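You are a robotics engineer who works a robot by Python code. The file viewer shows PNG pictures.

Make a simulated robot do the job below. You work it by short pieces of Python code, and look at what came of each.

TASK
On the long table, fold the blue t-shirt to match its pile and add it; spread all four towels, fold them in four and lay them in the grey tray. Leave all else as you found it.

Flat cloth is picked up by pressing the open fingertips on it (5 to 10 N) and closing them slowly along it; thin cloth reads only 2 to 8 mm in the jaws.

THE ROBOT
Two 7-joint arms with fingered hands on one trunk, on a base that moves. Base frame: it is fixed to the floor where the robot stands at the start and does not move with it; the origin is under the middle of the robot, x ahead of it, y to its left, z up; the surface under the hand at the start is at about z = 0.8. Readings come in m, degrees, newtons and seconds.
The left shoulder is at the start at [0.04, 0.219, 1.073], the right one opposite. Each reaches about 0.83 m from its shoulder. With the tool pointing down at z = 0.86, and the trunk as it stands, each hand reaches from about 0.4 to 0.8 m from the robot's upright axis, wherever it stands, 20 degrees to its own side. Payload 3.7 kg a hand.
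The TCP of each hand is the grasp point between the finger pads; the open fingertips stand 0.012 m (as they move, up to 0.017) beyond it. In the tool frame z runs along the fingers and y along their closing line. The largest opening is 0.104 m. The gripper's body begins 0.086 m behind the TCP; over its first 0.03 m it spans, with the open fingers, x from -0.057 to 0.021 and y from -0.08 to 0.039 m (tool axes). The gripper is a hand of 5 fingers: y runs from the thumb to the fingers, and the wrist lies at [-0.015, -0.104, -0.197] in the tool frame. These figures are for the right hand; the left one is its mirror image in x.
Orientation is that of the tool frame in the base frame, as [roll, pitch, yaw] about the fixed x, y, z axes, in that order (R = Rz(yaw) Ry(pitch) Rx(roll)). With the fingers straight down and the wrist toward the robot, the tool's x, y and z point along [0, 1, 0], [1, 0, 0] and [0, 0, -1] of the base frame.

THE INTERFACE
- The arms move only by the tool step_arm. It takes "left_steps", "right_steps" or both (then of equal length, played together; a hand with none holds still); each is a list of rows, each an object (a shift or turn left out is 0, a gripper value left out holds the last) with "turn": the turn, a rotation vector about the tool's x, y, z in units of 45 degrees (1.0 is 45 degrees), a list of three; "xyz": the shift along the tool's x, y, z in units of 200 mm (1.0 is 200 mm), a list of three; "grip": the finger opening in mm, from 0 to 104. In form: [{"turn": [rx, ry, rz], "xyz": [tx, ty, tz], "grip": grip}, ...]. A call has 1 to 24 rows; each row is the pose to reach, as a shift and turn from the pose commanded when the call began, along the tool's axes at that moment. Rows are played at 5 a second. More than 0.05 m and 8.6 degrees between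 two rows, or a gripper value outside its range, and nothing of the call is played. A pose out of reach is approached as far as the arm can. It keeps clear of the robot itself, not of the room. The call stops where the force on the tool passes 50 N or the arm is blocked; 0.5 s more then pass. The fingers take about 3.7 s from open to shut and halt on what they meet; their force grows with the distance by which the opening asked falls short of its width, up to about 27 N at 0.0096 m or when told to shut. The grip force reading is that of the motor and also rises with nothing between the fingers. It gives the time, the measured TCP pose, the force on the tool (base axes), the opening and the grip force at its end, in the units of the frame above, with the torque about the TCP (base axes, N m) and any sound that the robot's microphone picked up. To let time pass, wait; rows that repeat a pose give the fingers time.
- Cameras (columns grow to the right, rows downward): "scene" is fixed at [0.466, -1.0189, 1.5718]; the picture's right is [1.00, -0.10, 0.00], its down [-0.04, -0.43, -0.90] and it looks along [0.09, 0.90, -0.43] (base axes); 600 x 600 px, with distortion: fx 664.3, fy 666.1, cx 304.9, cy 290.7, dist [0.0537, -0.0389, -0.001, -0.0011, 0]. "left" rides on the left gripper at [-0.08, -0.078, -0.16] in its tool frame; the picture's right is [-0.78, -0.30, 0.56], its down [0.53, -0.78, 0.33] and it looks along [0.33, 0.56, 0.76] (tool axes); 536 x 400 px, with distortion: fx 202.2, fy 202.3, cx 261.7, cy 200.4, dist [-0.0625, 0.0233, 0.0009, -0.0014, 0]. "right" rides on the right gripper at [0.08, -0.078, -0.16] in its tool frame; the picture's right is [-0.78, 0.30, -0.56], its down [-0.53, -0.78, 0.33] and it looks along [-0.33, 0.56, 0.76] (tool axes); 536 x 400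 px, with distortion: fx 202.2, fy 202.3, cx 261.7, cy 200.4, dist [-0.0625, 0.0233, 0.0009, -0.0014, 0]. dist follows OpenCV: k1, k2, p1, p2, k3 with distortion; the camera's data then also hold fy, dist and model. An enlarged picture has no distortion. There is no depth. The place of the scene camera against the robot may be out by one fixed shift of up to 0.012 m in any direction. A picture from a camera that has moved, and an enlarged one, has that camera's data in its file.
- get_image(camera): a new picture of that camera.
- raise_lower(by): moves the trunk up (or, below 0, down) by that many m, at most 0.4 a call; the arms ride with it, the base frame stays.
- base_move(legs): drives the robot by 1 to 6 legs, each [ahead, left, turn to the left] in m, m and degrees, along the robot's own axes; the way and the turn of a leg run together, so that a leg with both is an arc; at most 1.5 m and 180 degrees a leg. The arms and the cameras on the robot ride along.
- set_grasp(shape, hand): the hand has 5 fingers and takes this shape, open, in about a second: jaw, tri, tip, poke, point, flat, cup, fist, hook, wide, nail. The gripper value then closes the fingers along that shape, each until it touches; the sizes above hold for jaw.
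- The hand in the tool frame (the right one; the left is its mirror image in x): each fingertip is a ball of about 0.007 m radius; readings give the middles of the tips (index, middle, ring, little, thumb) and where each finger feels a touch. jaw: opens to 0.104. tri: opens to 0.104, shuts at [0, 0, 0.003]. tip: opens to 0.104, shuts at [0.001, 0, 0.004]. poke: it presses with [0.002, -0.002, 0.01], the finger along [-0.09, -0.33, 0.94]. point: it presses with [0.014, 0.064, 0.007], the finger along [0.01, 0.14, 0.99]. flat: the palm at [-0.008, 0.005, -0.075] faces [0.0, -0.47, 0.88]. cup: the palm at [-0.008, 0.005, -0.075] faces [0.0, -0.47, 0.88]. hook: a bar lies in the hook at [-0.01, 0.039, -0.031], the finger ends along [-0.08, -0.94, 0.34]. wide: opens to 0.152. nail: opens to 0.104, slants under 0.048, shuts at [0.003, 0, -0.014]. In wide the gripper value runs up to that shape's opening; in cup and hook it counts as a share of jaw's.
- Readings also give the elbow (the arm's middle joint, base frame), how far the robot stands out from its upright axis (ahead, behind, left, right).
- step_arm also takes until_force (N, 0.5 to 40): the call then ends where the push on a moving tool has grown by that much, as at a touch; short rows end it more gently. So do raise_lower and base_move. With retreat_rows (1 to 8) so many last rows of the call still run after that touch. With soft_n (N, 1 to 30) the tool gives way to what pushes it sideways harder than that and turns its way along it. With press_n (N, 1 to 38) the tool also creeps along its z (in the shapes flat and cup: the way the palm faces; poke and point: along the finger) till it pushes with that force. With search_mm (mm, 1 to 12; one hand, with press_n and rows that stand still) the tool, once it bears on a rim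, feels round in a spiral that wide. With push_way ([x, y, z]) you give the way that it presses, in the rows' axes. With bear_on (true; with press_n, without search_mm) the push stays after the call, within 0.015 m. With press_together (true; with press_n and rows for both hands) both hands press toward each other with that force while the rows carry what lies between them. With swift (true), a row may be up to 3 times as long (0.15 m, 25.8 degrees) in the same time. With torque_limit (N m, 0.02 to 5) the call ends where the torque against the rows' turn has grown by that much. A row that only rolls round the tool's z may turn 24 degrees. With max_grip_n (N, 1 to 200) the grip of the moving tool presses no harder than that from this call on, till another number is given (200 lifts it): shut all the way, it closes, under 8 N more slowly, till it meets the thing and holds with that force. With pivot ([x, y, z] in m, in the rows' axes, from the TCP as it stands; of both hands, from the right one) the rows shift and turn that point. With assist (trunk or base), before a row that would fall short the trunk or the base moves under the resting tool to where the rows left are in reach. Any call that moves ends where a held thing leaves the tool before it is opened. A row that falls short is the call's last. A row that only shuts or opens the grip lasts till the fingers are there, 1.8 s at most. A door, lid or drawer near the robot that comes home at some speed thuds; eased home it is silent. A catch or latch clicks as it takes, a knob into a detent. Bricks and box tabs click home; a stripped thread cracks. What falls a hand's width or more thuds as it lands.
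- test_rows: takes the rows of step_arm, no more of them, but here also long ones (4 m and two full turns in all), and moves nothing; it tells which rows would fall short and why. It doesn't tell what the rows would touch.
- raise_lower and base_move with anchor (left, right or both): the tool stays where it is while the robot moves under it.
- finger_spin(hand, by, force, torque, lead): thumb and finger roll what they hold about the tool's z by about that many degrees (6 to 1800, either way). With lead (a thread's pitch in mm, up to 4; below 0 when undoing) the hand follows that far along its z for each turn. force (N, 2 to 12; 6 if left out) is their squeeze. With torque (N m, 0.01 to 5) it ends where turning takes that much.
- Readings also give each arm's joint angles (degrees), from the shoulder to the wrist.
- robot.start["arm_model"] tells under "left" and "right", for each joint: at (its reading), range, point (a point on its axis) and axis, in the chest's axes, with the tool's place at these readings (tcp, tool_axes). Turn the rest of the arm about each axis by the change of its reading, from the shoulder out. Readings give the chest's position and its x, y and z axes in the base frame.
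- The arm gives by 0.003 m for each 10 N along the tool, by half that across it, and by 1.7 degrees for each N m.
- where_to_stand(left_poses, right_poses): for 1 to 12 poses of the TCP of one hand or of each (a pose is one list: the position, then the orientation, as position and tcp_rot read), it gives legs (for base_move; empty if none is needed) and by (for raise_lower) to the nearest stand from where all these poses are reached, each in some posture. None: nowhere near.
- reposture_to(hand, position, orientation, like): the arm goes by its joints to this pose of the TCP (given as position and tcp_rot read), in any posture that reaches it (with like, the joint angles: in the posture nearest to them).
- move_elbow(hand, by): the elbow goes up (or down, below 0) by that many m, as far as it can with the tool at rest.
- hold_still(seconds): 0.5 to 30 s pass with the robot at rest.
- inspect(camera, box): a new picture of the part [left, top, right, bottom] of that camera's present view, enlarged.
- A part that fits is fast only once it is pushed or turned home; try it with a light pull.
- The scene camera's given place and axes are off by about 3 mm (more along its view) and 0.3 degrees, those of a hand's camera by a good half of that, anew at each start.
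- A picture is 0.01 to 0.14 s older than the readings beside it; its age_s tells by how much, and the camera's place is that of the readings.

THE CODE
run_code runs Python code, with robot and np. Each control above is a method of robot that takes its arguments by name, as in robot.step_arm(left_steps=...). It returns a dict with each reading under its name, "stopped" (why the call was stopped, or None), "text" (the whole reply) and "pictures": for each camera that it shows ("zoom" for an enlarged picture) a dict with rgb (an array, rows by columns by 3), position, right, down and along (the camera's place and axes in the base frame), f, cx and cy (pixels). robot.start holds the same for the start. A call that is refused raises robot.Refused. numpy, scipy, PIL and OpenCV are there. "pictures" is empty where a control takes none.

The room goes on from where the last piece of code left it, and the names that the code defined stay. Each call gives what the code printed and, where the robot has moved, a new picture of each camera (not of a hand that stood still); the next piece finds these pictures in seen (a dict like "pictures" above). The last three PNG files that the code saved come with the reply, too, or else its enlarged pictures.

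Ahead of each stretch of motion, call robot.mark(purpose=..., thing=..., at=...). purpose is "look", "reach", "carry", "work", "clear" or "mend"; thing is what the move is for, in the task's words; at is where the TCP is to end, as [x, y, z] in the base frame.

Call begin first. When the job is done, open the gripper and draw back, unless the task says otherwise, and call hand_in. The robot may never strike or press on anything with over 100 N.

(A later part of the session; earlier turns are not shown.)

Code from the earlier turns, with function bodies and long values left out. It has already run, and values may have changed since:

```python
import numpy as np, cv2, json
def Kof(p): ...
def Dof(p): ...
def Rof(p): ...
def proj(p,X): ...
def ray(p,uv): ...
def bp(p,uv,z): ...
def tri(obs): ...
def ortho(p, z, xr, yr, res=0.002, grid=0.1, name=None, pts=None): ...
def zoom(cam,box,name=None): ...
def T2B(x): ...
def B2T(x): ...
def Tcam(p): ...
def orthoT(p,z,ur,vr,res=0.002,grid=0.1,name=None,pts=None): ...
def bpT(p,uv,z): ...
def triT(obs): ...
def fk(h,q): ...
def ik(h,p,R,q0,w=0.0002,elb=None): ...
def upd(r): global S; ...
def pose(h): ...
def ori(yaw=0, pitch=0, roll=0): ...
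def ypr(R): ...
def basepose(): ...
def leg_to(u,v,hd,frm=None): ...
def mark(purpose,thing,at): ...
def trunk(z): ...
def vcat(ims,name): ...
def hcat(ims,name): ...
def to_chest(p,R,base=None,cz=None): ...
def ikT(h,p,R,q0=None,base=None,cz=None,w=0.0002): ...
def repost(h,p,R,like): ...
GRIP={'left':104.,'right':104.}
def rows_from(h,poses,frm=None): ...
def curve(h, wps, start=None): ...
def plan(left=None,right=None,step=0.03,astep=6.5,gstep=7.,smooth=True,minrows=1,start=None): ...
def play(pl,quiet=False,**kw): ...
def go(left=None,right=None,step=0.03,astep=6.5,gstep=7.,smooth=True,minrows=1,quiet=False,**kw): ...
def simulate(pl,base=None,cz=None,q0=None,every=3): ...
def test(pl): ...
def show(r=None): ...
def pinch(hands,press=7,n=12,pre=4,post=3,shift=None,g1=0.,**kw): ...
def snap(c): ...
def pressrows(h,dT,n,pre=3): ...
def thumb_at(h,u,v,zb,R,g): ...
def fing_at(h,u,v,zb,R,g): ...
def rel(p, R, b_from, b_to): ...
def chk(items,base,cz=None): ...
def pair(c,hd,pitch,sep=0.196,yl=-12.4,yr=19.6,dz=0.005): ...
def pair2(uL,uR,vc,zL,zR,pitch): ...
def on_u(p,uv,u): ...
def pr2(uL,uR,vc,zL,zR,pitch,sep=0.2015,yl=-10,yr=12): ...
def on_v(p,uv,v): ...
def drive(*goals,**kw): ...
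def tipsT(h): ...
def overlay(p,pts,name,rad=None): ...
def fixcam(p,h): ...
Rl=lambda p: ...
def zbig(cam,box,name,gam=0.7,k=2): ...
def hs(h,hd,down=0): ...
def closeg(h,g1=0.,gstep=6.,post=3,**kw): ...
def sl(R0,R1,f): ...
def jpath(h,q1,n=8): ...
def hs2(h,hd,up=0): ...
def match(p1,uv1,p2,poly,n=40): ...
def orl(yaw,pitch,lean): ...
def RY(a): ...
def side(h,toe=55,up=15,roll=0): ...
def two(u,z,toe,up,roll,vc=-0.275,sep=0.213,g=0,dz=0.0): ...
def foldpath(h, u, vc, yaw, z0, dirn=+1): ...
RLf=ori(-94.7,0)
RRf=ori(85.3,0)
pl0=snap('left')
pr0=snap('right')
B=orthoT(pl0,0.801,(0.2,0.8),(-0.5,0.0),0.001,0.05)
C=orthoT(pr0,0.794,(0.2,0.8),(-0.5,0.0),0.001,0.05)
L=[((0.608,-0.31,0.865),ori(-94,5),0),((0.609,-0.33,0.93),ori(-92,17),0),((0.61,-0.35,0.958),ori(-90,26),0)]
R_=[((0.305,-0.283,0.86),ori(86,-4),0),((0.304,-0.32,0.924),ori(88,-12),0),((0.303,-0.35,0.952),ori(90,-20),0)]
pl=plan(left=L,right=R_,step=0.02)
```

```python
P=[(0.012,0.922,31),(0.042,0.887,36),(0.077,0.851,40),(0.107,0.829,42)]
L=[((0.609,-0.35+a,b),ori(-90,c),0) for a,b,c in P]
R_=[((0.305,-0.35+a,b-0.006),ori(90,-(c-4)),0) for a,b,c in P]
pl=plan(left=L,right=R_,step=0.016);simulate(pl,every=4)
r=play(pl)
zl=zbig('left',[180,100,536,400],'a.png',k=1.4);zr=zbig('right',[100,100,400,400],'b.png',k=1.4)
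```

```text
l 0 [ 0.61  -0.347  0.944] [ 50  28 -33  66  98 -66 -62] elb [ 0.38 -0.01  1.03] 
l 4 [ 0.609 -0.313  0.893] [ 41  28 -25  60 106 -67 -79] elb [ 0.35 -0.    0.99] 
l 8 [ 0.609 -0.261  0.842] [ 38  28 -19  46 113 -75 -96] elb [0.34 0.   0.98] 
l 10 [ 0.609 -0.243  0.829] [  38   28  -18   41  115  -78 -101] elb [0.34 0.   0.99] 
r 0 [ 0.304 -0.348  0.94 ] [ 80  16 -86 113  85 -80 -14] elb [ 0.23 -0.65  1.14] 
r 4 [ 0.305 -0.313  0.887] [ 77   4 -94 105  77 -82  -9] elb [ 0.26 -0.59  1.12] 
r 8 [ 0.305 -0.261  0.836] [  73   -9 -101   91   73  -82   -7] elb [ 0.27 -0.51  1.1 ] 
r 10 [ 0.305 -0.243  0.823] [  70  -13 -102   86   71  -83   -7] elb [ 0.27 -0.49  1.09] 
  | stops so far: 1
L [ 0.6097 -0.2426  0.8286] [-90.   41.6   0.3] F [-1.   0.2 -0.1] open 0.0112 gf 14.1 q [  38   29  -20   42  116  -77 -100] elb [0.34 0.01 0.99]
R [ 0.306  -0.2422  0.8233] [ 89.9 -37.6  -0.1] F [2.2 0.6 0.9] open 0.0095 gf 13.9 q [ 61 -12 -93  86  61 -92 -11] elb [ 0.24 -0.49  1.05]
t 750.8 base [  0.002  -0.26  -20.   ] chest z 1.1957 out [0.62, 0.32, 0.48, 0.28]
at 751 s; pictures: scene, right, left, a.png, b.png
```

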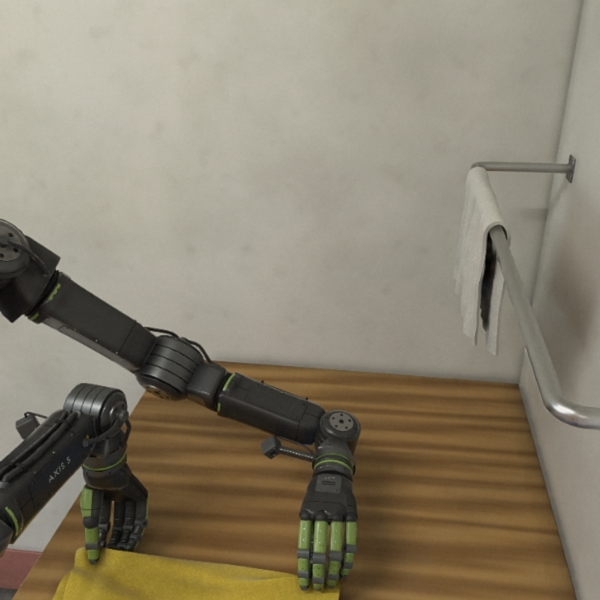

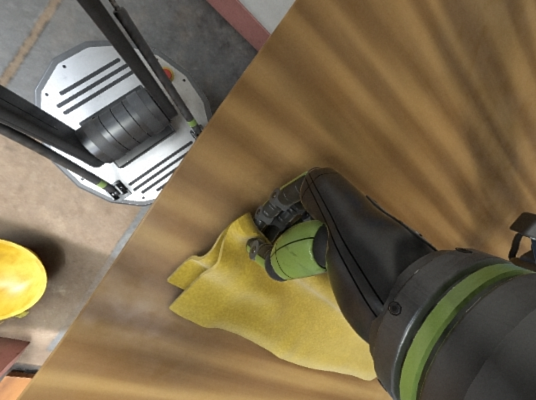

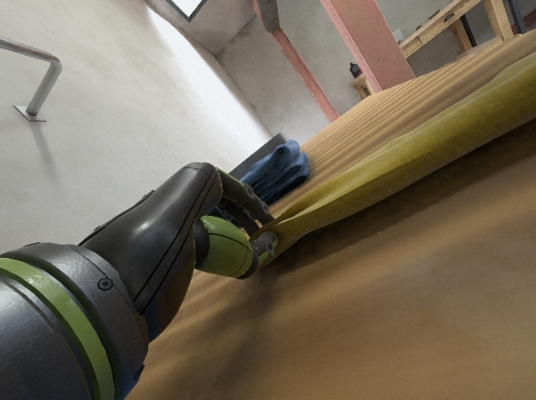

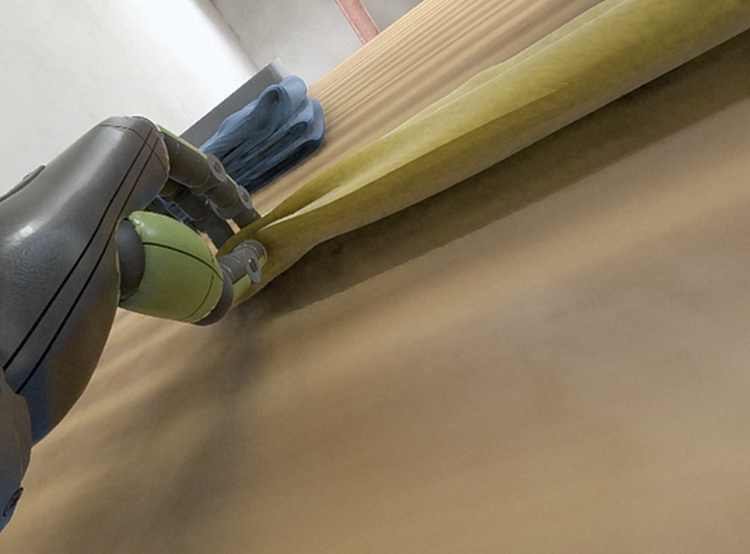

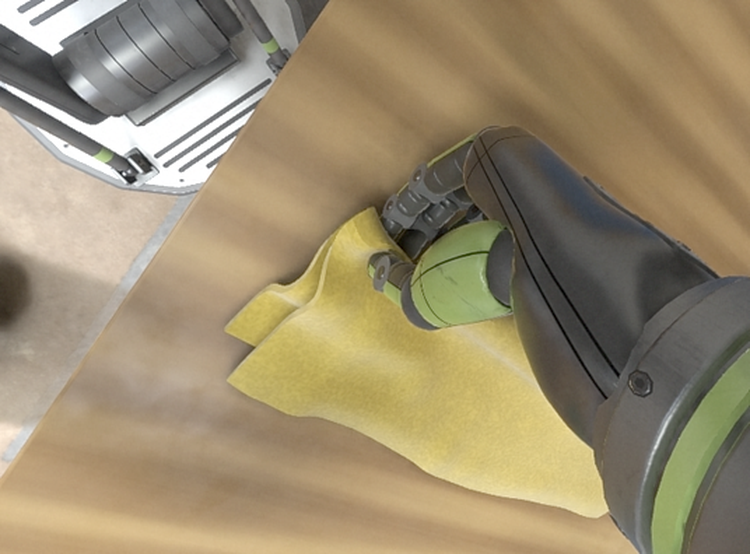

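```python
C=orthoT(seen['right'],0.798,(0.2,0.7),(-0.45,-0.15),0.0006,0.05)
A=orthoT(fixcam(seen['scene'],'left'),0.808,(0.2,0.7),(-0.45,-0.15),0.0006,0.05)
hcat([A,C],'a.png')
zr=zbig('right',[150,200,290,340],'b.png',k=1.6)
print(bpT(seen['right'],np.array([[168,279],[169,309],[215,330],[280,358],[370,380]]),0.797))
```

```text
[[ 0.2618 -0.3336  0.797 ]
 [ 0.2809 -0.3646  0.797 ]
 [ 0.3416 -0.369   0.797 ]
 [ 0.4501 -0.3762  0.797 ]
 [ 0.6492 -0.3623  0.797 ]]
at 751 s; pictures: a.png, b.png
```

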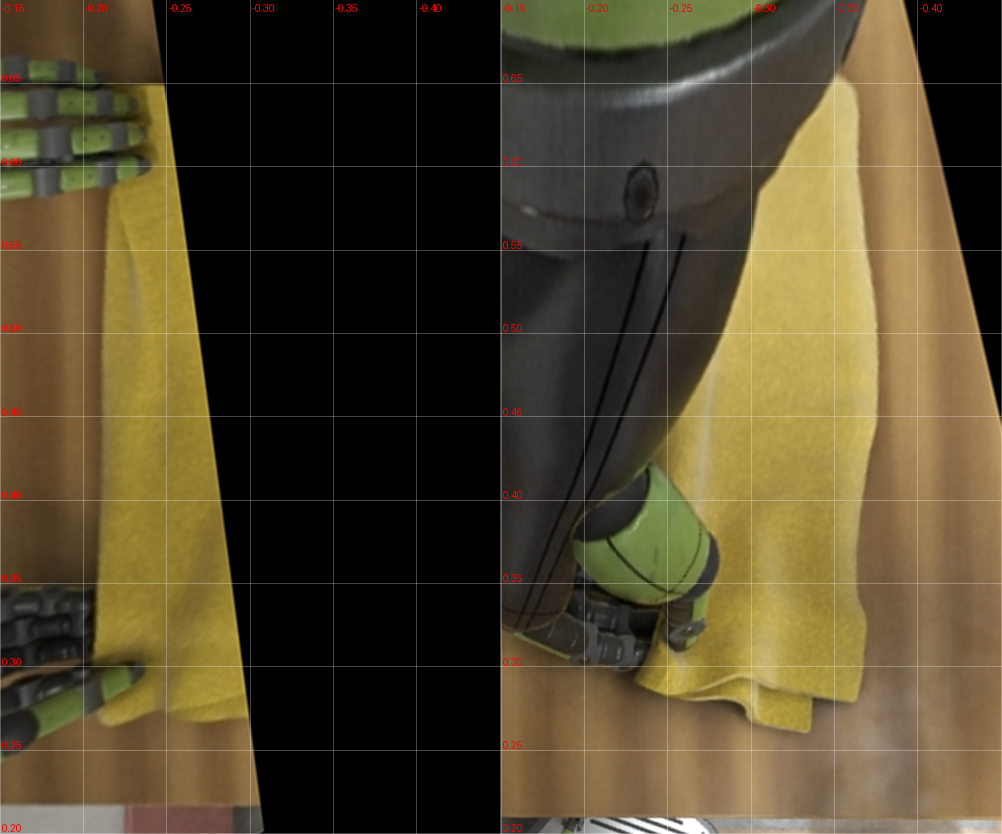

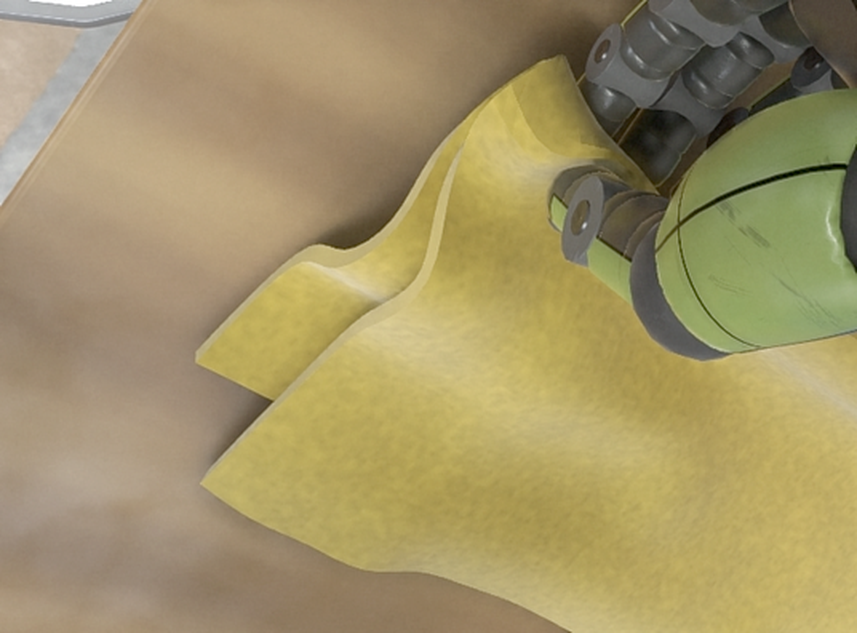

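```python
L=[((0.609,-0.222,0.827),ori(-90,42),0)]
R_=[((0.305,-0.218,0.82),ori(90,-36),0)]
pl=plan(left=L,right=R_,step=0.01);simulate(pl,every=4)
r=play(pl,quiet=True)
zr=zbig('right',[150,200,290,340],'b.png',k=1.6)
GRIP['left']=11.;GRIP['right']=9.5
L=[((0.609,-0.22,0.829),ori(-90,42),26),((0.609,-0.20,0.834),ori(-90,42),34),((0.605,-0.17,0.865),ori(-90,38),40),((0.59,-0.14,0.92),ori(-80,25),40)]
R_=[((0.305,-0.216,0.822),ori(90,-35),26),((0.305,-0.196,0.826),ori(90,-32),32),((0.305,-0.172,0.855),ori(88,-22),40),((0.32,-0.18,0.91),ori(75,-5),50)]
pl=plan(left=L,right=R_,step=0.02,gstep=5);simulate(pl,every=3);test(pl)
```

```text
l 0 [ 0.609 -0.236  0.828] [  38   29  -20   40  116  -78 -101] elb [0.34 0.01 0.99] 
l 2 [ 0.609 -0.222  0.827] [  39   30  -19   39  117  -80 -102] elb [0.34 0.01 0.99] 
r 0 [ 0.306 -0.234  0.822] [ 60 -13 -93  85  61 -91 -11] elb [ 0.25 -0.48  1.05] 
r 2 [ 0.305 -0.218  0.82 ] [ 60 -15 -93  83  61 -90 -12] elb [ 0.24 -0.47  1.04] 
l 0 [ 0.609 -0.221  0.827] [  39   30  -19   38  117  -80 -103] elb [0.34 0.01 0.99] 
l 3 [ 0.609 -0.22   0.829] [  38   30  -19   39  117  -80 -102] elb [0.34 0.01 0.99] 
l 6 [ 0.605 -0.17   0.864] [ 35  39 -18  51 117 -81 -94] elb [0.33 0.06 1.  ] 
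l 9 [ 0.594 -0.144  0.909] [ 27  50 -16  76 111 -68 -72] elb [0.3  0.12 1.02] 
l 10 [ 0.59 -0.14  0.92] [ 26  53 -16  81 109 -66 -66] elb [0.3  0.13 1.03] 
r 0 [ 0.305 -0.218  0.82 ] [ 60 -15 -93  83  60 -91 -11] elb [ 0.24 -0.47  1.04] 
r 3 [ 0.305 -0.216  0.822] [ 60 -15 -92  84  61 -90 -12] elb [ 0.24 -0.47  1.04] 
r 6 [ 0.305 -0.172  0.854] [ 59 -14 -86  88  61 -85 -10] elb [ 0.24 -0.48  1.04] 
r 9 [ 0.316 -0.176  0.898] [ 56  -5 -78 100  58 -80  -1] elb [ 0.23 -0.52  1.03] 
r 10 [ 0.32 -0.18  0.91] [ 56  -3 -76 103  58 -79   0] elb [ 0.23 -0.53  1.02] 
every row is in reach
left fingertips at the last pose, as now bent (base frame): [[0.532, -0.291, 0.922], [0.55, -0.29, 0.922], [0.567, -0.285, 0.924], [0.583, -0.283, 0.935], [0.538, -0.272, 0.919]]
right fingertips at the last pose, as now bent (base frame): [[0.268, -0.238, 0.905], [0.283, -0.247, 0.906], [0.295, -0.258, 0.908], [0.311, -0.263, 0.921], [0.264, -0.256, 0.909]]
at 752 s; pictures: scene, right, left, b.png
```

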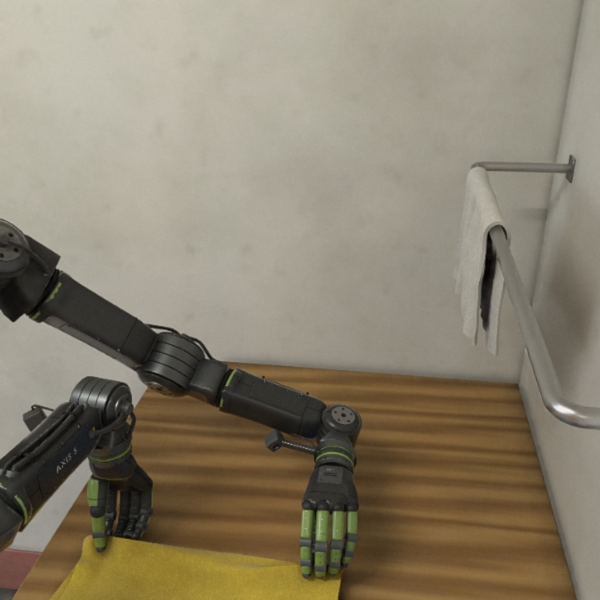

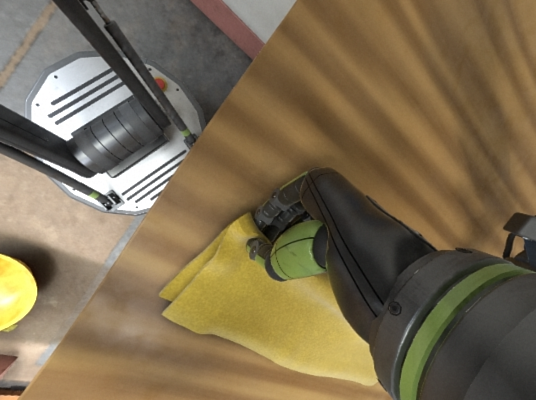

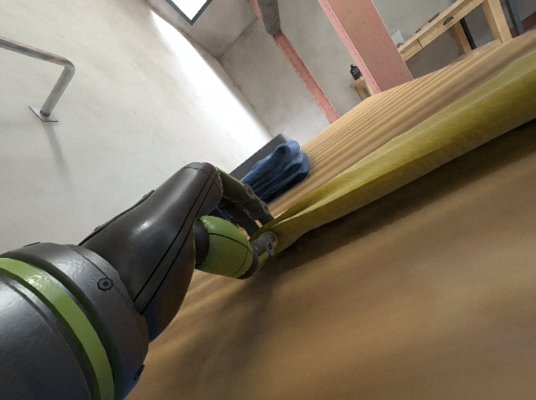

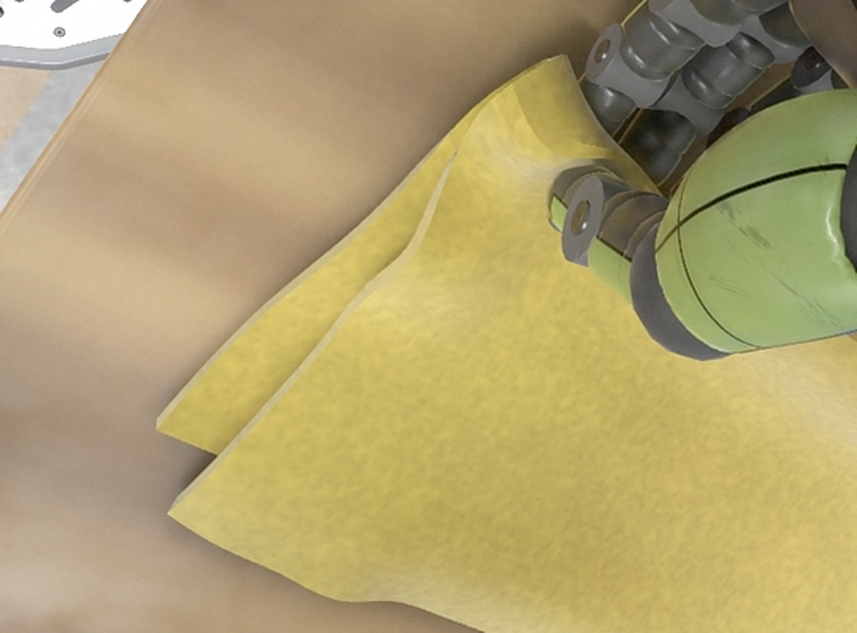

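```python
mark('clear','yellow towel',(0.59,-0.15,0.93))
L=[((0.609,-0.22,0.829),ori(-90,42),26),((0.609,-0.20,0.834),ori(-90,42),34),((0.605,-0.17,0.865),ori(-90,38),40),((0.60,-0.14,0.95),ori(-75,20),40)]
R_=[((0.305,-0.216,0.822),ori(90,-35),26),((0.305,-0.196,0.826),ori(90,-32),32),((0.305,-0.172,0.855),ori(88,-22),40),((0.335,-0.20,0.925),ori(65,0),55)]
r=go(left=L,right=R_,step=0.02,gstep=5,max_grip_n=200)
s1=snap('scene');pl0=snap('left');pr0=snap('right')
A=orthoT(fixcam(s1,'left'),0.808,(0.2,0.7),(-0.42,-0.12),0.0006,0.05)
B=orthoT(pl0,0.806,(0.2,0.7),(-0.42,-0.12),0.0006,0.05)
C=orthoT(pr0,0.799,(0.2,0.7),(-0.42,-0.12),0.0006,0.05)
hcat([A,B,C],'a.png')
```

```text
| stops so far: 1
L [ 0.6002 -0.1398  0.9505] [-75.   20.2   0.1] F [-0.2  0.6  0. ] open 0.0406 gf 0.1 q [ 32  57 -22  86 105 -63 -54] elb [0.3  0.14 1.06]
R [ 0.3348 -0.2007  0.9246] [65.1  0.1  0.1] F [1.6 0.4 0.8] open 0.0542 gf 0.0 q [ 67   5 -83 109  59 -66  17] elb [ 0.24 -0.59  1.07]
t 754.7 base [  0.002  -0.26  -20.   ] chest z 1.1956 out [0.58, 0.32, 0.56, 0.28]
at 755 s; pictures: scene, right, left, a.png
```

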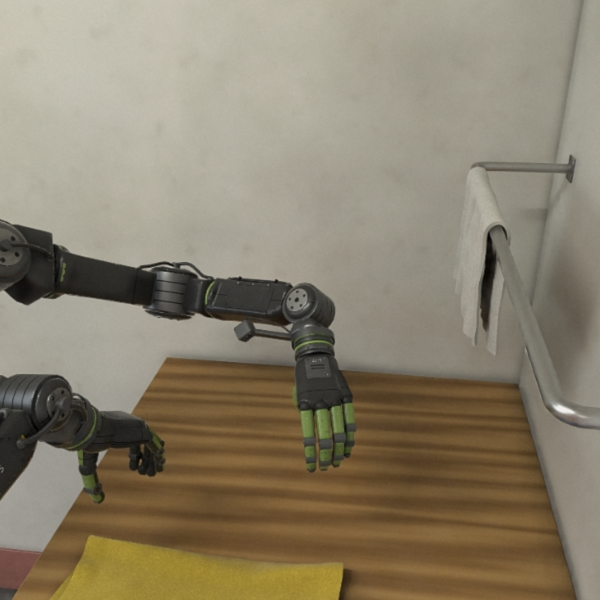

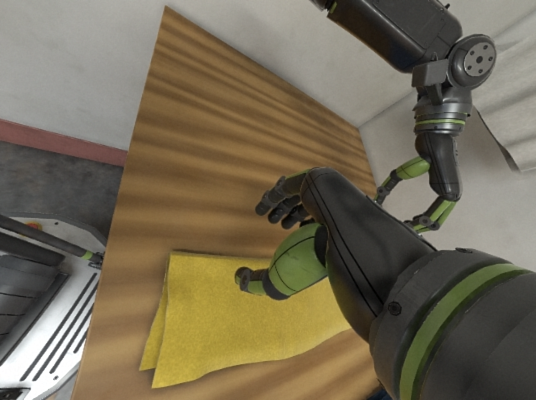

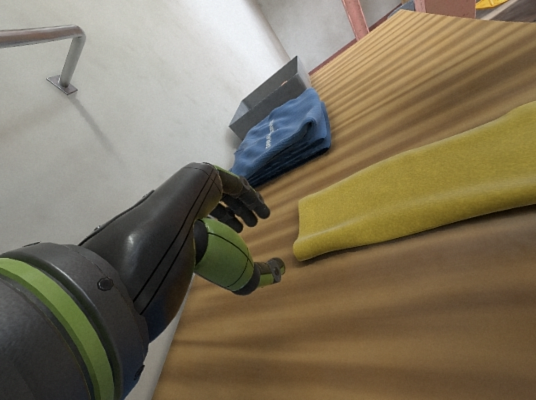

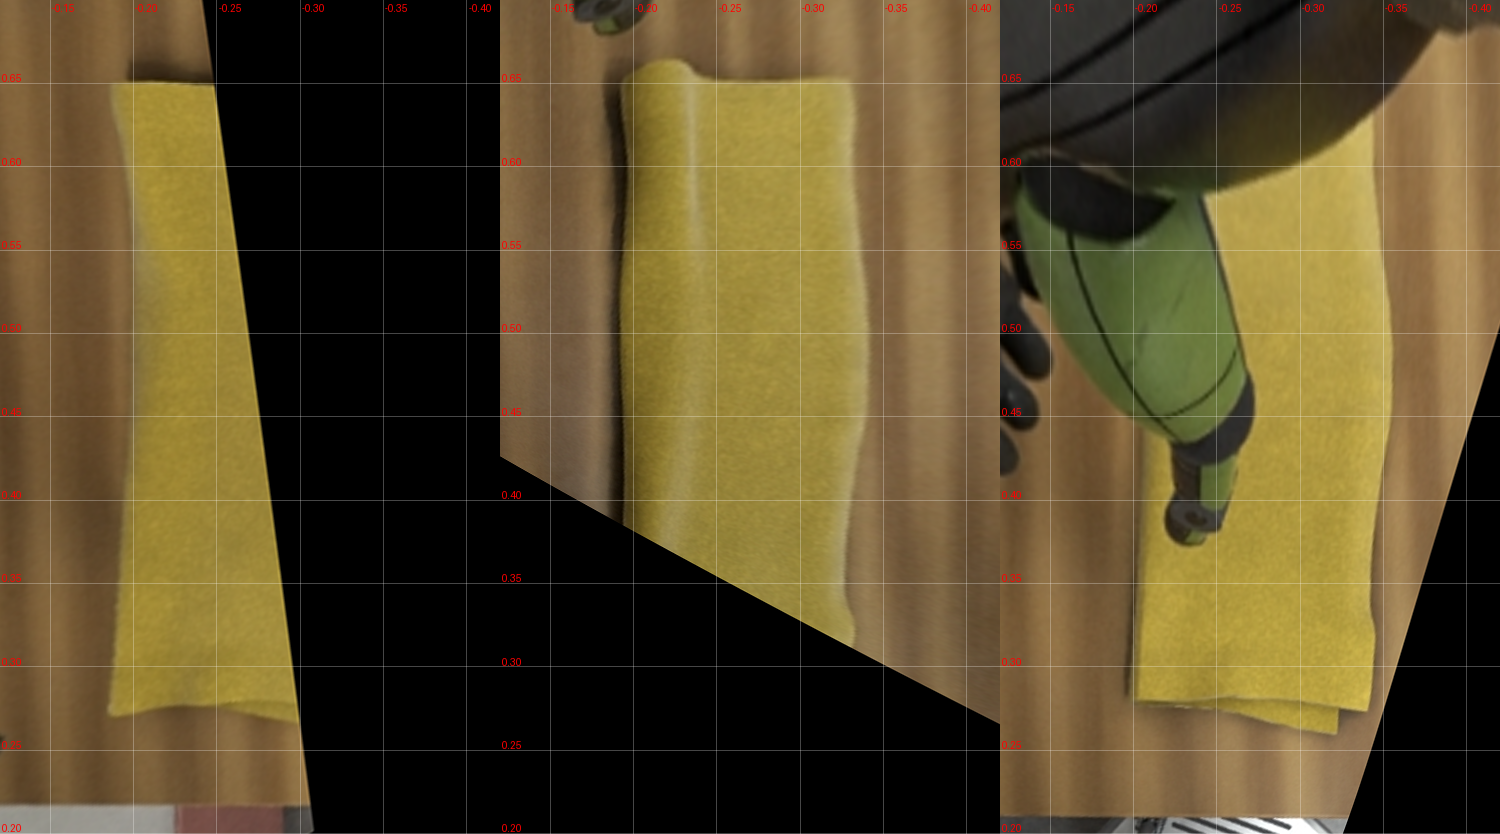

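```python
mark('reach','yellow towel',(0.475,-0.261,0.817))
R0=ori(0,0)
pl=plan(right=[((0.42,-0.245,0.905),ori(25,0),74),((0.475,-0.261,0.855),R0,82)],step=0.025,astep=7,gstep=5.5)
simulate(pl);r=play(pl)
pr0=snap('right')
C=orthoT(pr0,0.799,(0.2,0.7),(-0.42,-0.12),0.0006,0.05,name='a.png')
print(tipsT('right'))
```

```text
r 0 [ 0.343 -0.206  0.924] [ 66   5 -83 109  57 -66  20] elb [ 0.24 -0.59  1.07] 
r 3 [ 0.379 -0.227  0.918] [ 65   6 -82 107  47 -71  34] elb [ 0.23 -0.59  1.06] 
r 6 [ 0.429 -0.248  0.901] [ 62   3 -81 100  34 -78  52] elb [ 0.23 -0.57  1.05] 
r 9 [ 0.466 -0.259  0.865] [ 59  -2 -82  89  25 -80  63] elb [ 0.23 -0.54  1.03] 
r 10 [ 0.475 -0.261  0.855] [ 58  -3 -82  86  24 -80  66] elb [ 0.23 -0.53  1.03] 
  | stops so far: 1
L [ 0.5998 -0.1405  0.9496] [-75.   20.3   0.1] F [-0.   0.1 -0.1] open 0.0406 gf 0.1 q [ 32  57 -22  86 105 -63 -54] elb [0.3  0.14 1.05]
R [ 0.4753 -0.2607  0.8545] [-0.1 -0.3 -0. ] F [1.  1.2 0. ] open 0.0815 gf 0.1 q [ 63  -3 -87  86  28 -79  71] elb [ 0.24 -0.54  1.05]
t 757.4 base [  0.002  -0.26  -20.   ] chest z 1.1947 out [0.58, 0.32, 0.56, 0.27]
[[ 0.5226 -0.2546  0.8505]
 [ 0.5231 -0.2712  0.8494]
 [ 0.5227 -0.2893  0.8545]
 [ 0.5224 -0.3033  0.8681]
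 [ 0.4258 -0.2602  0.8521]]
at 757 s; pictures: scene, right, a.png
```

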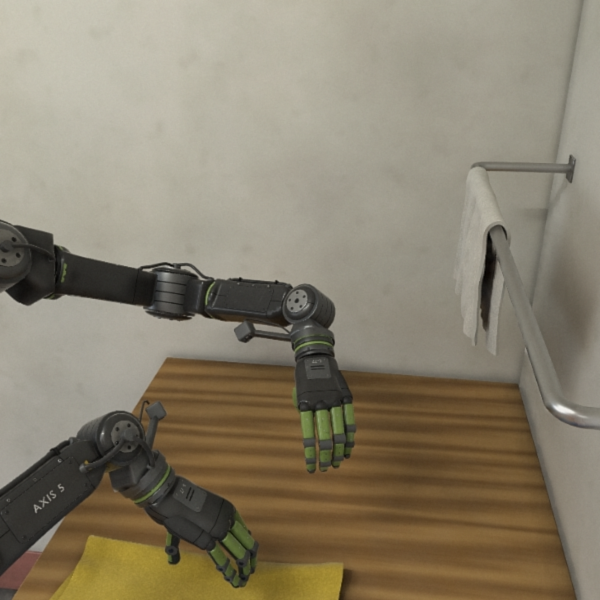

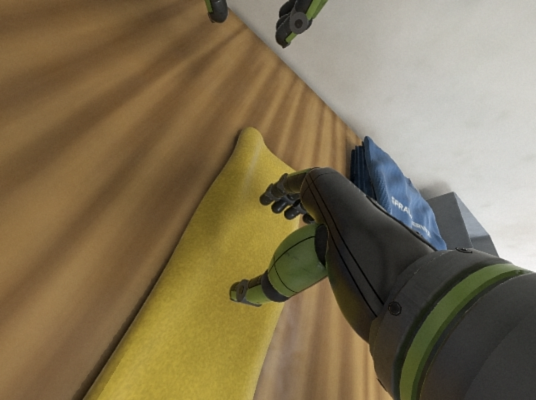

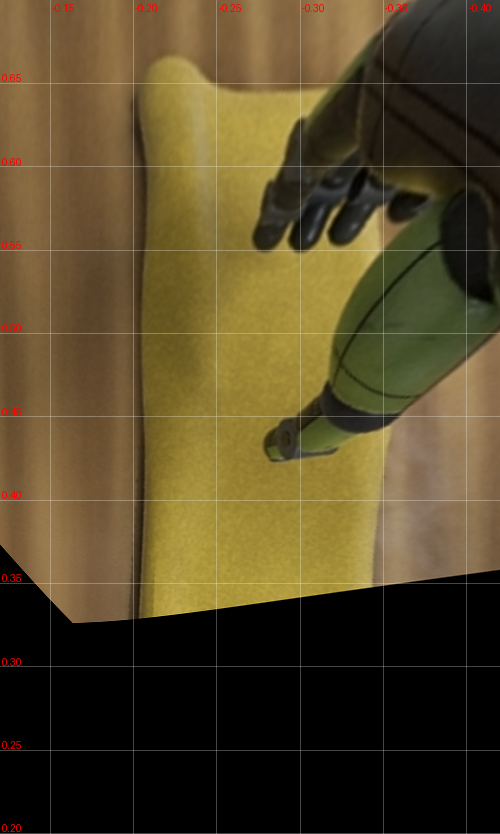

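```python
r=go(right=[((0.473,-0.267,0.817),R0,82)],step=0.012,quiet=True)
r=pinch(['right'],press=7,n=15,max_grip_n=12)
zr=zbig('right',[130,100,400,400],'b.png',k=1.5)
pr0=snap('right');s1=snap('scene')
C=orthoT(pr0,0.799,(0.2,0.7),(-0.42,-0.12),0.0006,0.05)
A=orthoT(fixcam(s1,'right'),0.80,(0.2,0.7),(-0.42,-0.12),0.0006,0.05)
hcat([A,C],'a.png')
```

```text
| left_mean force: [0.01, 0.1, 0.09]
  | right_mean force: [1.55, 0.7, 5.96]
  | stops so far: 1
L [ 0.5996 -0.1406  0.9501] [-75.1  20.3   0.1] F [0.  0.  0.1] open 0.0406 gf 0.0 q [ 32  57 -22  86 105 -63 -54] elb [0.3  0.14 1.05]
R [ 0.4733 -0.2658  0.8082] [ 0.1  0.4 -0. ] F [1.1 0.8 7.3] open 0.0171 gf 12.6 q [ 58  -2 -89  82  23 -73  71] elb [ 0.23 -0.54  1.03]
t 764.4 base [  0.002  -0.26  -20.   ] chest z 1.1949 out [0.58, 0.32, 0.56, 0.27]
at 764 s; pictures: scene, right, b.png, a.png
```

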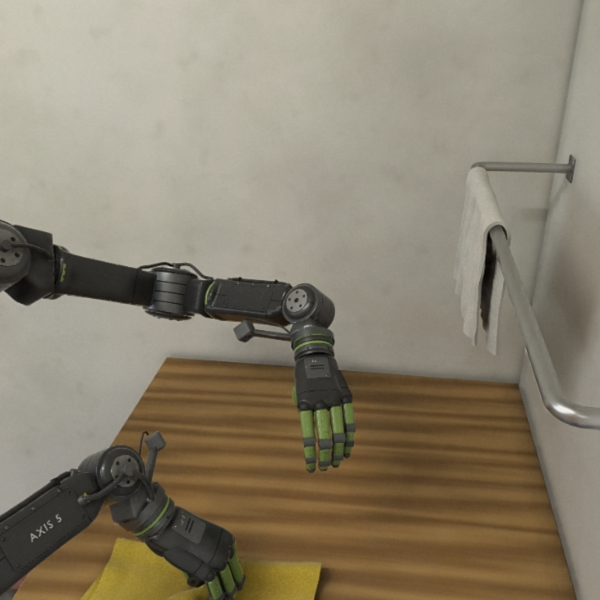

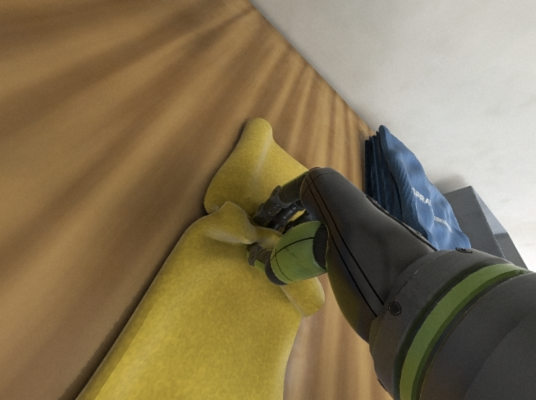

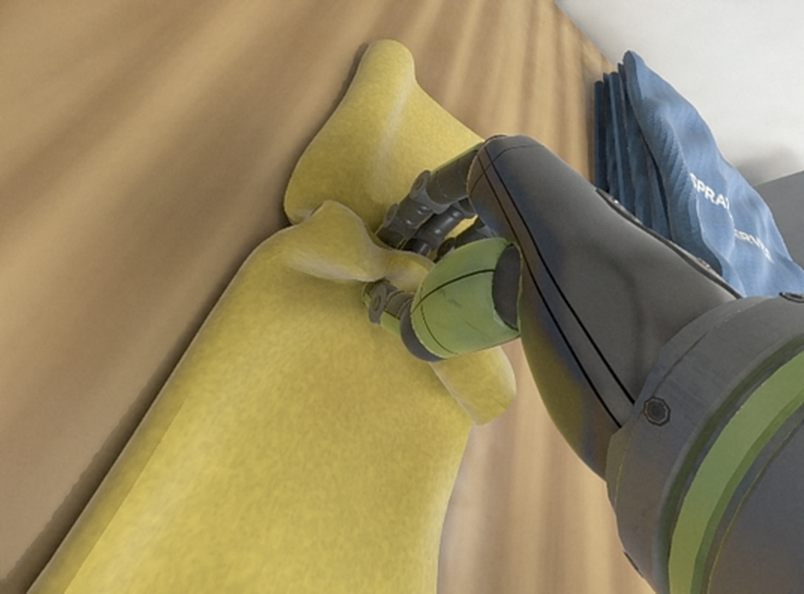

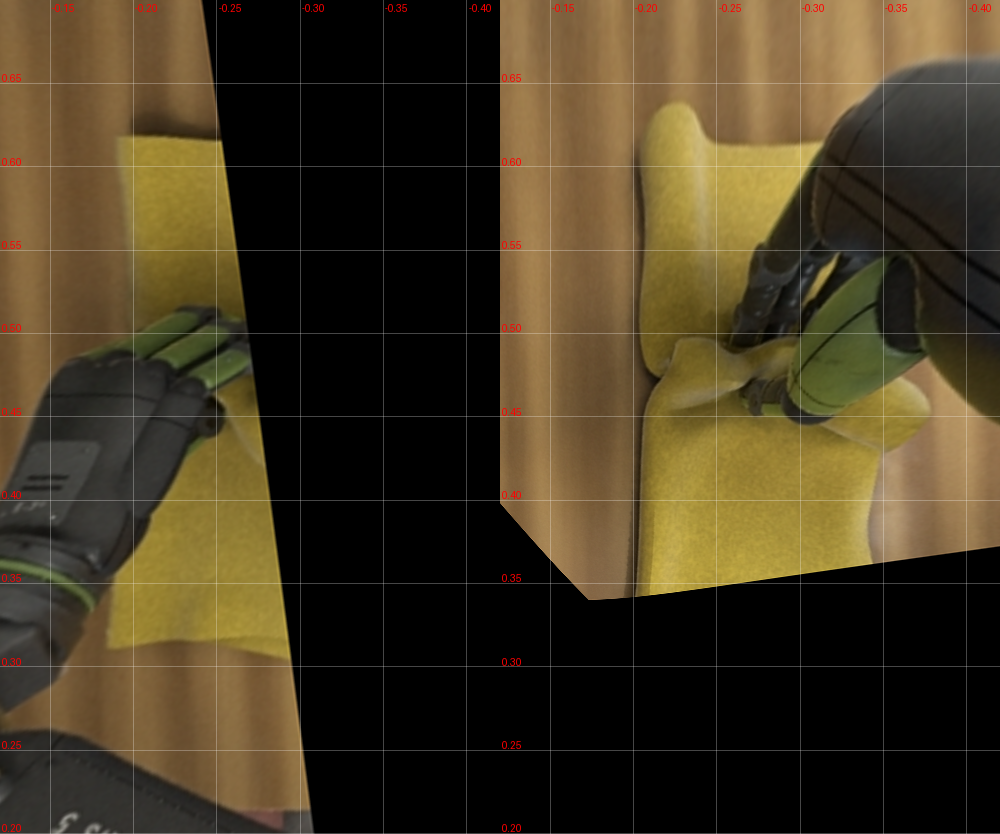

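```python
b0=basepose();bT=(0.072,-0.60,0)
pc,Rc=rel((0.657,-0.86,1.12),ori(0,30),bT,b0)
pw,Rw=rel((0.65,0.07,1.06),side('left',52,8),(0.09,-0.22,0),b0)
pL,RLc=pose('left')
print(pc,pw)
mark('work','yellow towel',(0.48,-0.27,1.04))
R_=[((0.474,-0.267,0.90),ori(0,3),0),((0.48,-0.28,1.03),ori(0,12),0)]
pl=plan(right=R_,step=0.022);simulate(pl,every=4)
r=play(pl)
s1=snap('scene');z=zbig('scene',[130,400,330,600],'a.png',k=1.3)
```

```text
[ 0.4626 -0.704   1.12  ] [ 0.6272 -0.1786  1.06  ]
r 0 [ 0.473 -0.266  0.822] [ 59  -2 -89  84  24 -75  71] elb [ 0.23 -0.54  1.03] 
r 4 [ 0.474 -0.267  0.906] [ 66  -1 -84  93  28 -84  71] elb [ 0.25 -0.55  1.07] 
r 8 [ 0.478 -0.276  1.001] [ 73   0 -78 101  30 -91  71] elb [ 0.26 -0.56  1.11] 
r 10 [ 0.48 -0.28  1.03] [ 76   1 -76 103  31 -92  70] elb [ 0.26 -0.57  1.12] 
  | stops so far: 1
L [ 0.5998 -0.1405  0.9499] [-75.   20.3   0.1] F [0.1 0.  0.4] open 0.0406 gf 0.1 q [ 32  57 -22  86 105 -62 -54] elb [0.3  0.14 1.06]
R [ 0.4809 -0.2818  1.026 ] [ 0.1 11.5  0.2] F [ 0.9  1.  -0.9] open 0.0133 gf 11.7 q [ 75   1 -76 103  31 -92  70] elb [ 0.26 -0.57  1.12]
t 767.1 base [  0.002  -0.26  -20.   ] chest z 1.1954 out [0.58, 0.32, 0.56, 0.28]
at 767 s; pictures: scene, right, a.png
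```

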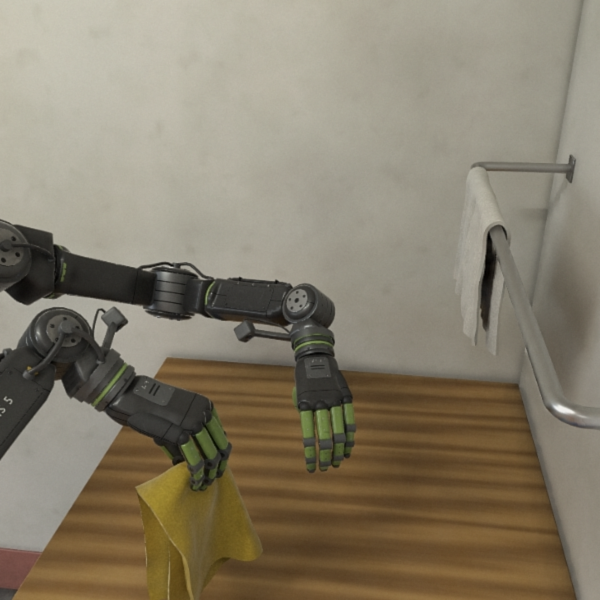

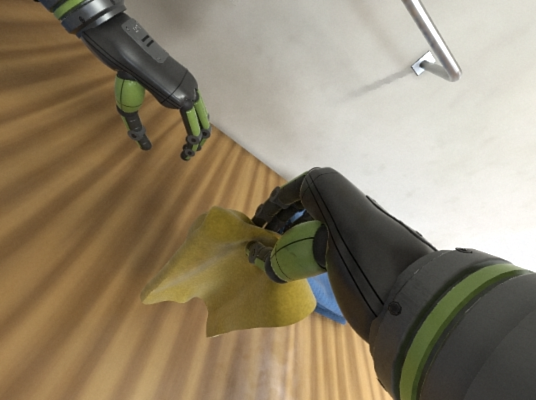

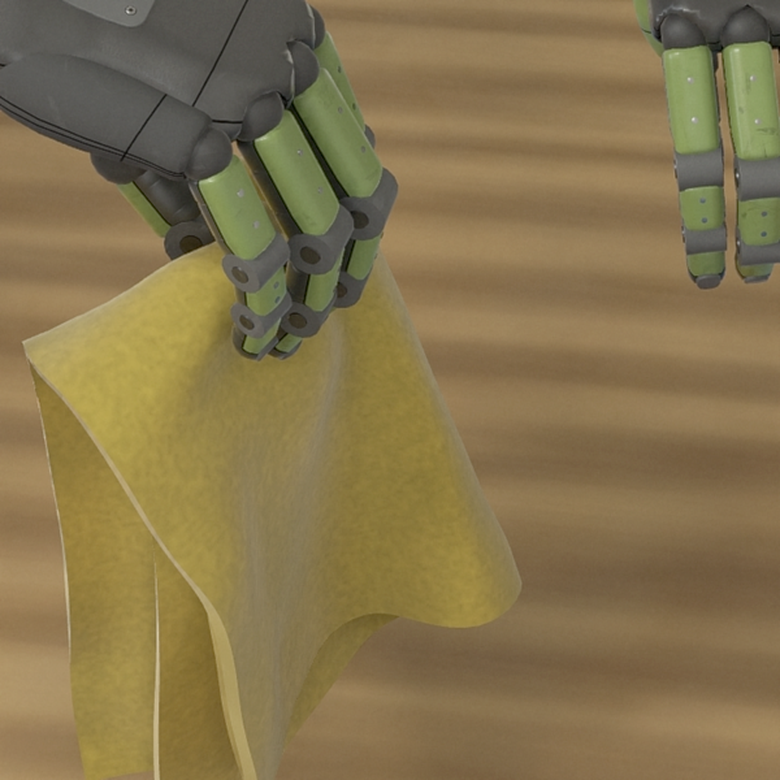

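```python
mark('carry','yellow towel',(0.657,-0.86,1.12))
R_=[((0.49,-0.48,1.09),ori(-10,22),0),(pc,Rc,0)]
pw,Rw=rel((0.64,0.05,1.04),side('left',50,5),(0.09,-0.22,0),b0)
L=[((0.615,-0.16,1.0),sl(RLc,Rw,0.5),40),(pw,Rw,40)]
pl=plan(left=L,right=R_,step=0.028,astep=7);simulate(pl,every=4);test(pl)
```

```text
l 0 [ 0.602 -0.141  0.954] [ 31  57 -20  85 107 -62 -53] elb [0.31 0.14 1.05] 
l 4 [ 0.609 -0.147  0.972] [ 26  55 -15  83 115 -57 -45] elb [0.3  0.14 1.04] 
l 8 [ 0.615 -0.158  0.997] [ 16  52  -8  86 124 -44 -30] elb [0.27 0.14 1.01] 
l 12 [ 0.615 -0.174  1.02 ] [  6  51  -7  97 132 -19 -13] elb [0.24 0.15 1.  ] 
l 16 [ 0.612 -0.188  1.035] [  4  52 -13 107 142   4  -5] elb [0.23 0.15 1.  ] 
l 18 [ 0.611 -0.194  1.04 ] [  4  51 -15 111 146  13  -4] elb [0.23 0.15 0.99] 
r 0 [ 0.483 -0.295  1.032] [ 76   3 -75 104  31 -92  70] elb [ 0.26 -0.58  1.12] 
r 4 [ 0.488 -0.361  1.057] [ 77  12 -72 110  31 -92  69] elb [ 0.24 -0.63  1.13] 
r 8 [ 0.49  -0.465  1.087] [ 76  27 -67 116  30 -88  65] elb [ 0.19 -0.69  1.13] 
r 12 [ 0.483 -0.582  1.108] [ 74  44 -62 118  32 -79  60] elb [ 0.12 -0.75  1.14] 
r 16 [ 0.469 -0.671  1.118] [ 71  55 -57 116  34 -70  56] elb [ 0.06 -0.78  1.14] 
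r 18 [ 0.463 -0.704  1.12 ] [ 69  59 -56 115  34 -66  55] elb [ 0.03 -0.78  1.15] 
every row is in reach
left fingertips at the last pose, as now bent (base frame): [[0.575, -0.334, 1.047], [0.575, -0.335, 1.03], [0.576, -0.332, 1.012], [0.577, -0.322, 0.996], [0.52, -0.339, 1.04]]
right fingertips at the last pose, as now bent (base frame): [[0.296, -0.795, 1.125], [0.286, -0.81, 1.125], [0.272, -0.821, 1.126], [0.259, -0.83, 1.137], [0.276, -0.788, 1.115]]
at 768 s; pictures: scene
```

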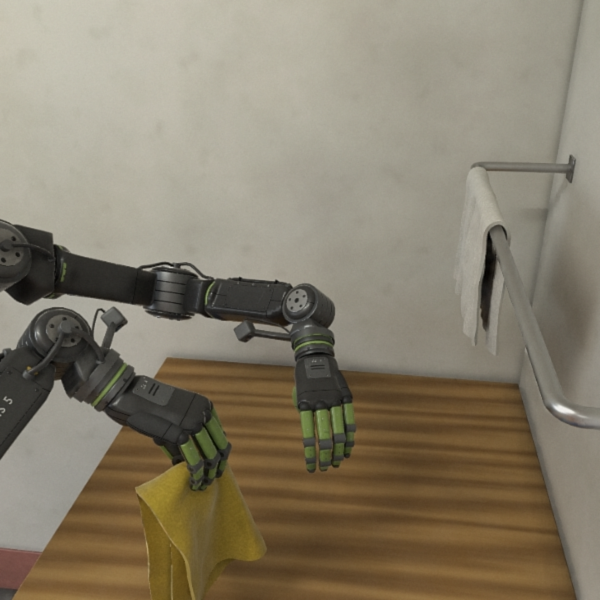

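```python
show()
mark('carry','yellow towel',(0.657,-0.86,1.12))
r=go(right=[((0.49,-0.48,1.09),ori(-10,22),0),(pc,Rc,0)],step=0.028,astep=7,quiet=True)
r=drive(bT)
pr0=snap('right');pl0=snap('left')
zr=zbig('right',[130,100,460,400],'b.png',k=1.6)
zl=zbig('left',[200,100,536,400],'a.png',k=1.6)
```

```text
L [ 0.5998 -0.1405  0.9499] [-75.   20.3   0.1] F [0.1 0.  0.4] open 0.0406 gf 0.1 q [ 32  57 -22  86 105 -62 -54] elb [0.3  0.14 1.06]
R [ 0.4809 -0.2818  1.026 ] [ 0.1 11.5  0.2] F [ 0.9  1.  -0.9] open 0.0133 gf 11.7 q [ 75   1 -76 103  31 -92  70] elb [ 0.26 -0.57  1.12]
t 767.1 base [  0.002  -0.26  -20.   ] chest z 1.1954 out [0.58, 0.32, 0.56, 0.28]
  | stops so far: 1
L [ 0.5928 -0.2858  0.9504] [-55.1  20.3   0.1] F [ 0.1 -0.2  0. ] open 0.0406 gf 0.0 q [ 32  57 -21  86 105 -63 -54] elb [ 0.22 -0.12  1.05]
R [ 0.6538 -0.8625  1.1222] [-0.1 30.5 -0.1] F [ 0.2  1.2 -1. ] open 0.0119 gf 11.8 q [ 71  60 -58 116  34 -66  57] elb [ 0.28 -1.09  1.15]
t 774.3 base [ 0.074 -0.604  0.1  ] chest z 1.1947 out [0.61, 0.32, 0.56, 0.56]
at 775 s; pictures: scene, right, left, b.png, a.png
```

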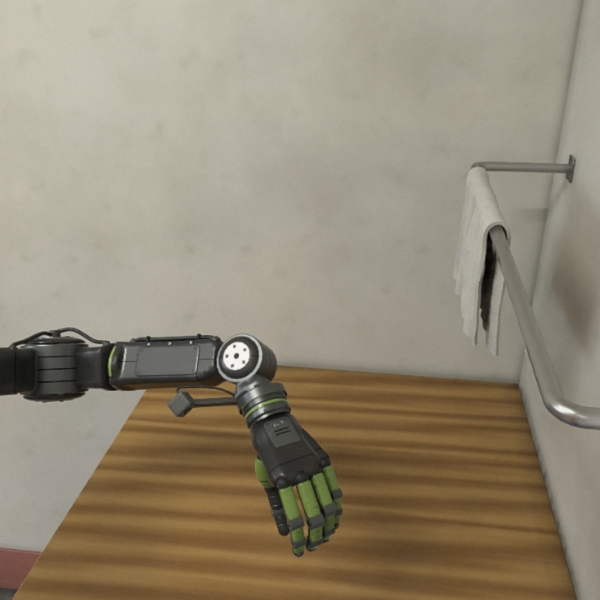

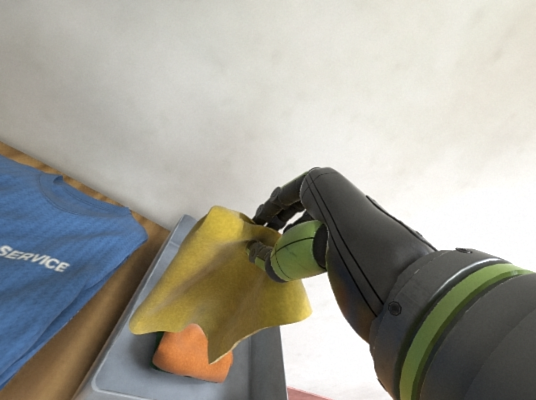

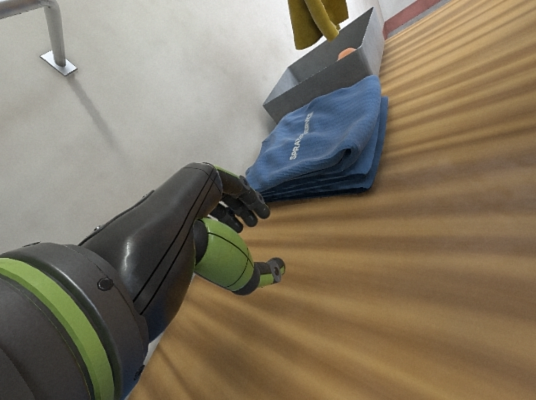

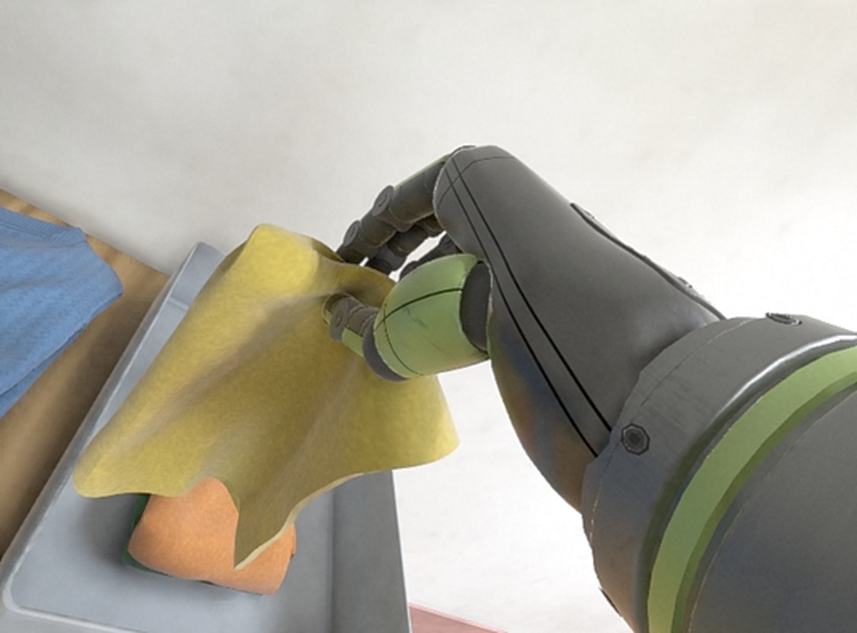

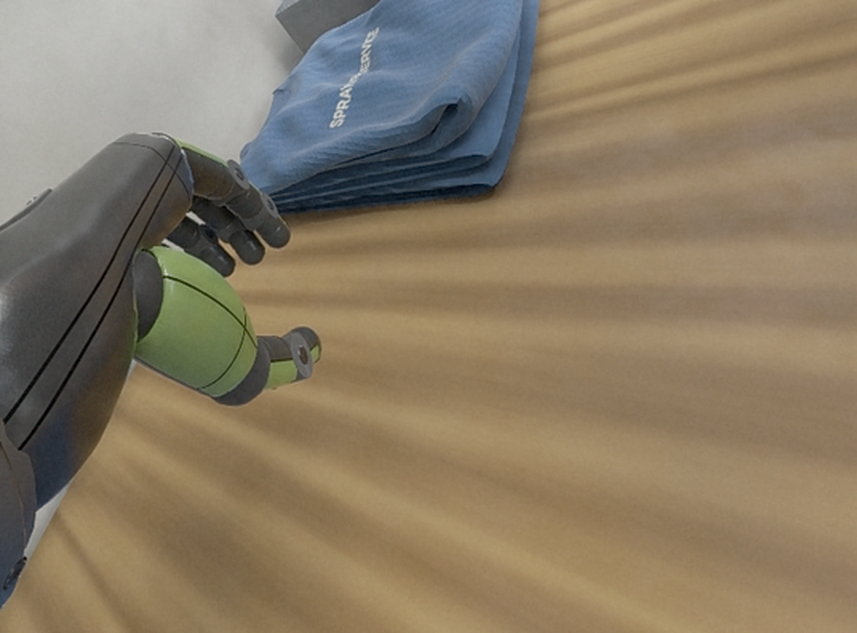

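```python
show()
zl=zbig('left',[270,0,390,90],'a.png',k=1.6)
print(np.round(proj(zl,T2B(np.array([pose('right')[0]-[0,0,d] for d in (0.1,0.15,0.18)])))*1.6))
pr0=snap('right')
C=orthoT(pr0,0.85,(0.55,0.97),(-1.13,-0.78),0.0006,0.05,name='b.png')
```

```text
L [ 0.5928 -0.2858  0.9504] [-55.1  20.3   0.1] F [ 0.1 -0.2  0. ] open 0.0406 gf 0.0 q [ 32  57 -21  86 105 -63 -54] elb [ 0.22 -0.12  1.05]
R [ 0.6538 -0.8625  1.1222] [-0.1 30.5 -0.1] F [ 0.2  1.2 -1. ] open 0.0119 gf 11.8 q [ 71  60 -58 116  34 -66  57] elb [ 0.28 -1.09  1.15]
t 774.3 base [ 0.074 -0.604  0.1  ] chest z 1.1947 out [0.61, 0.32, 0.56, 0.56]
[[343.  21.]
 [407. 173.]
 [443. 256.]]
at 777 s; pictures: a.png, b.png
```

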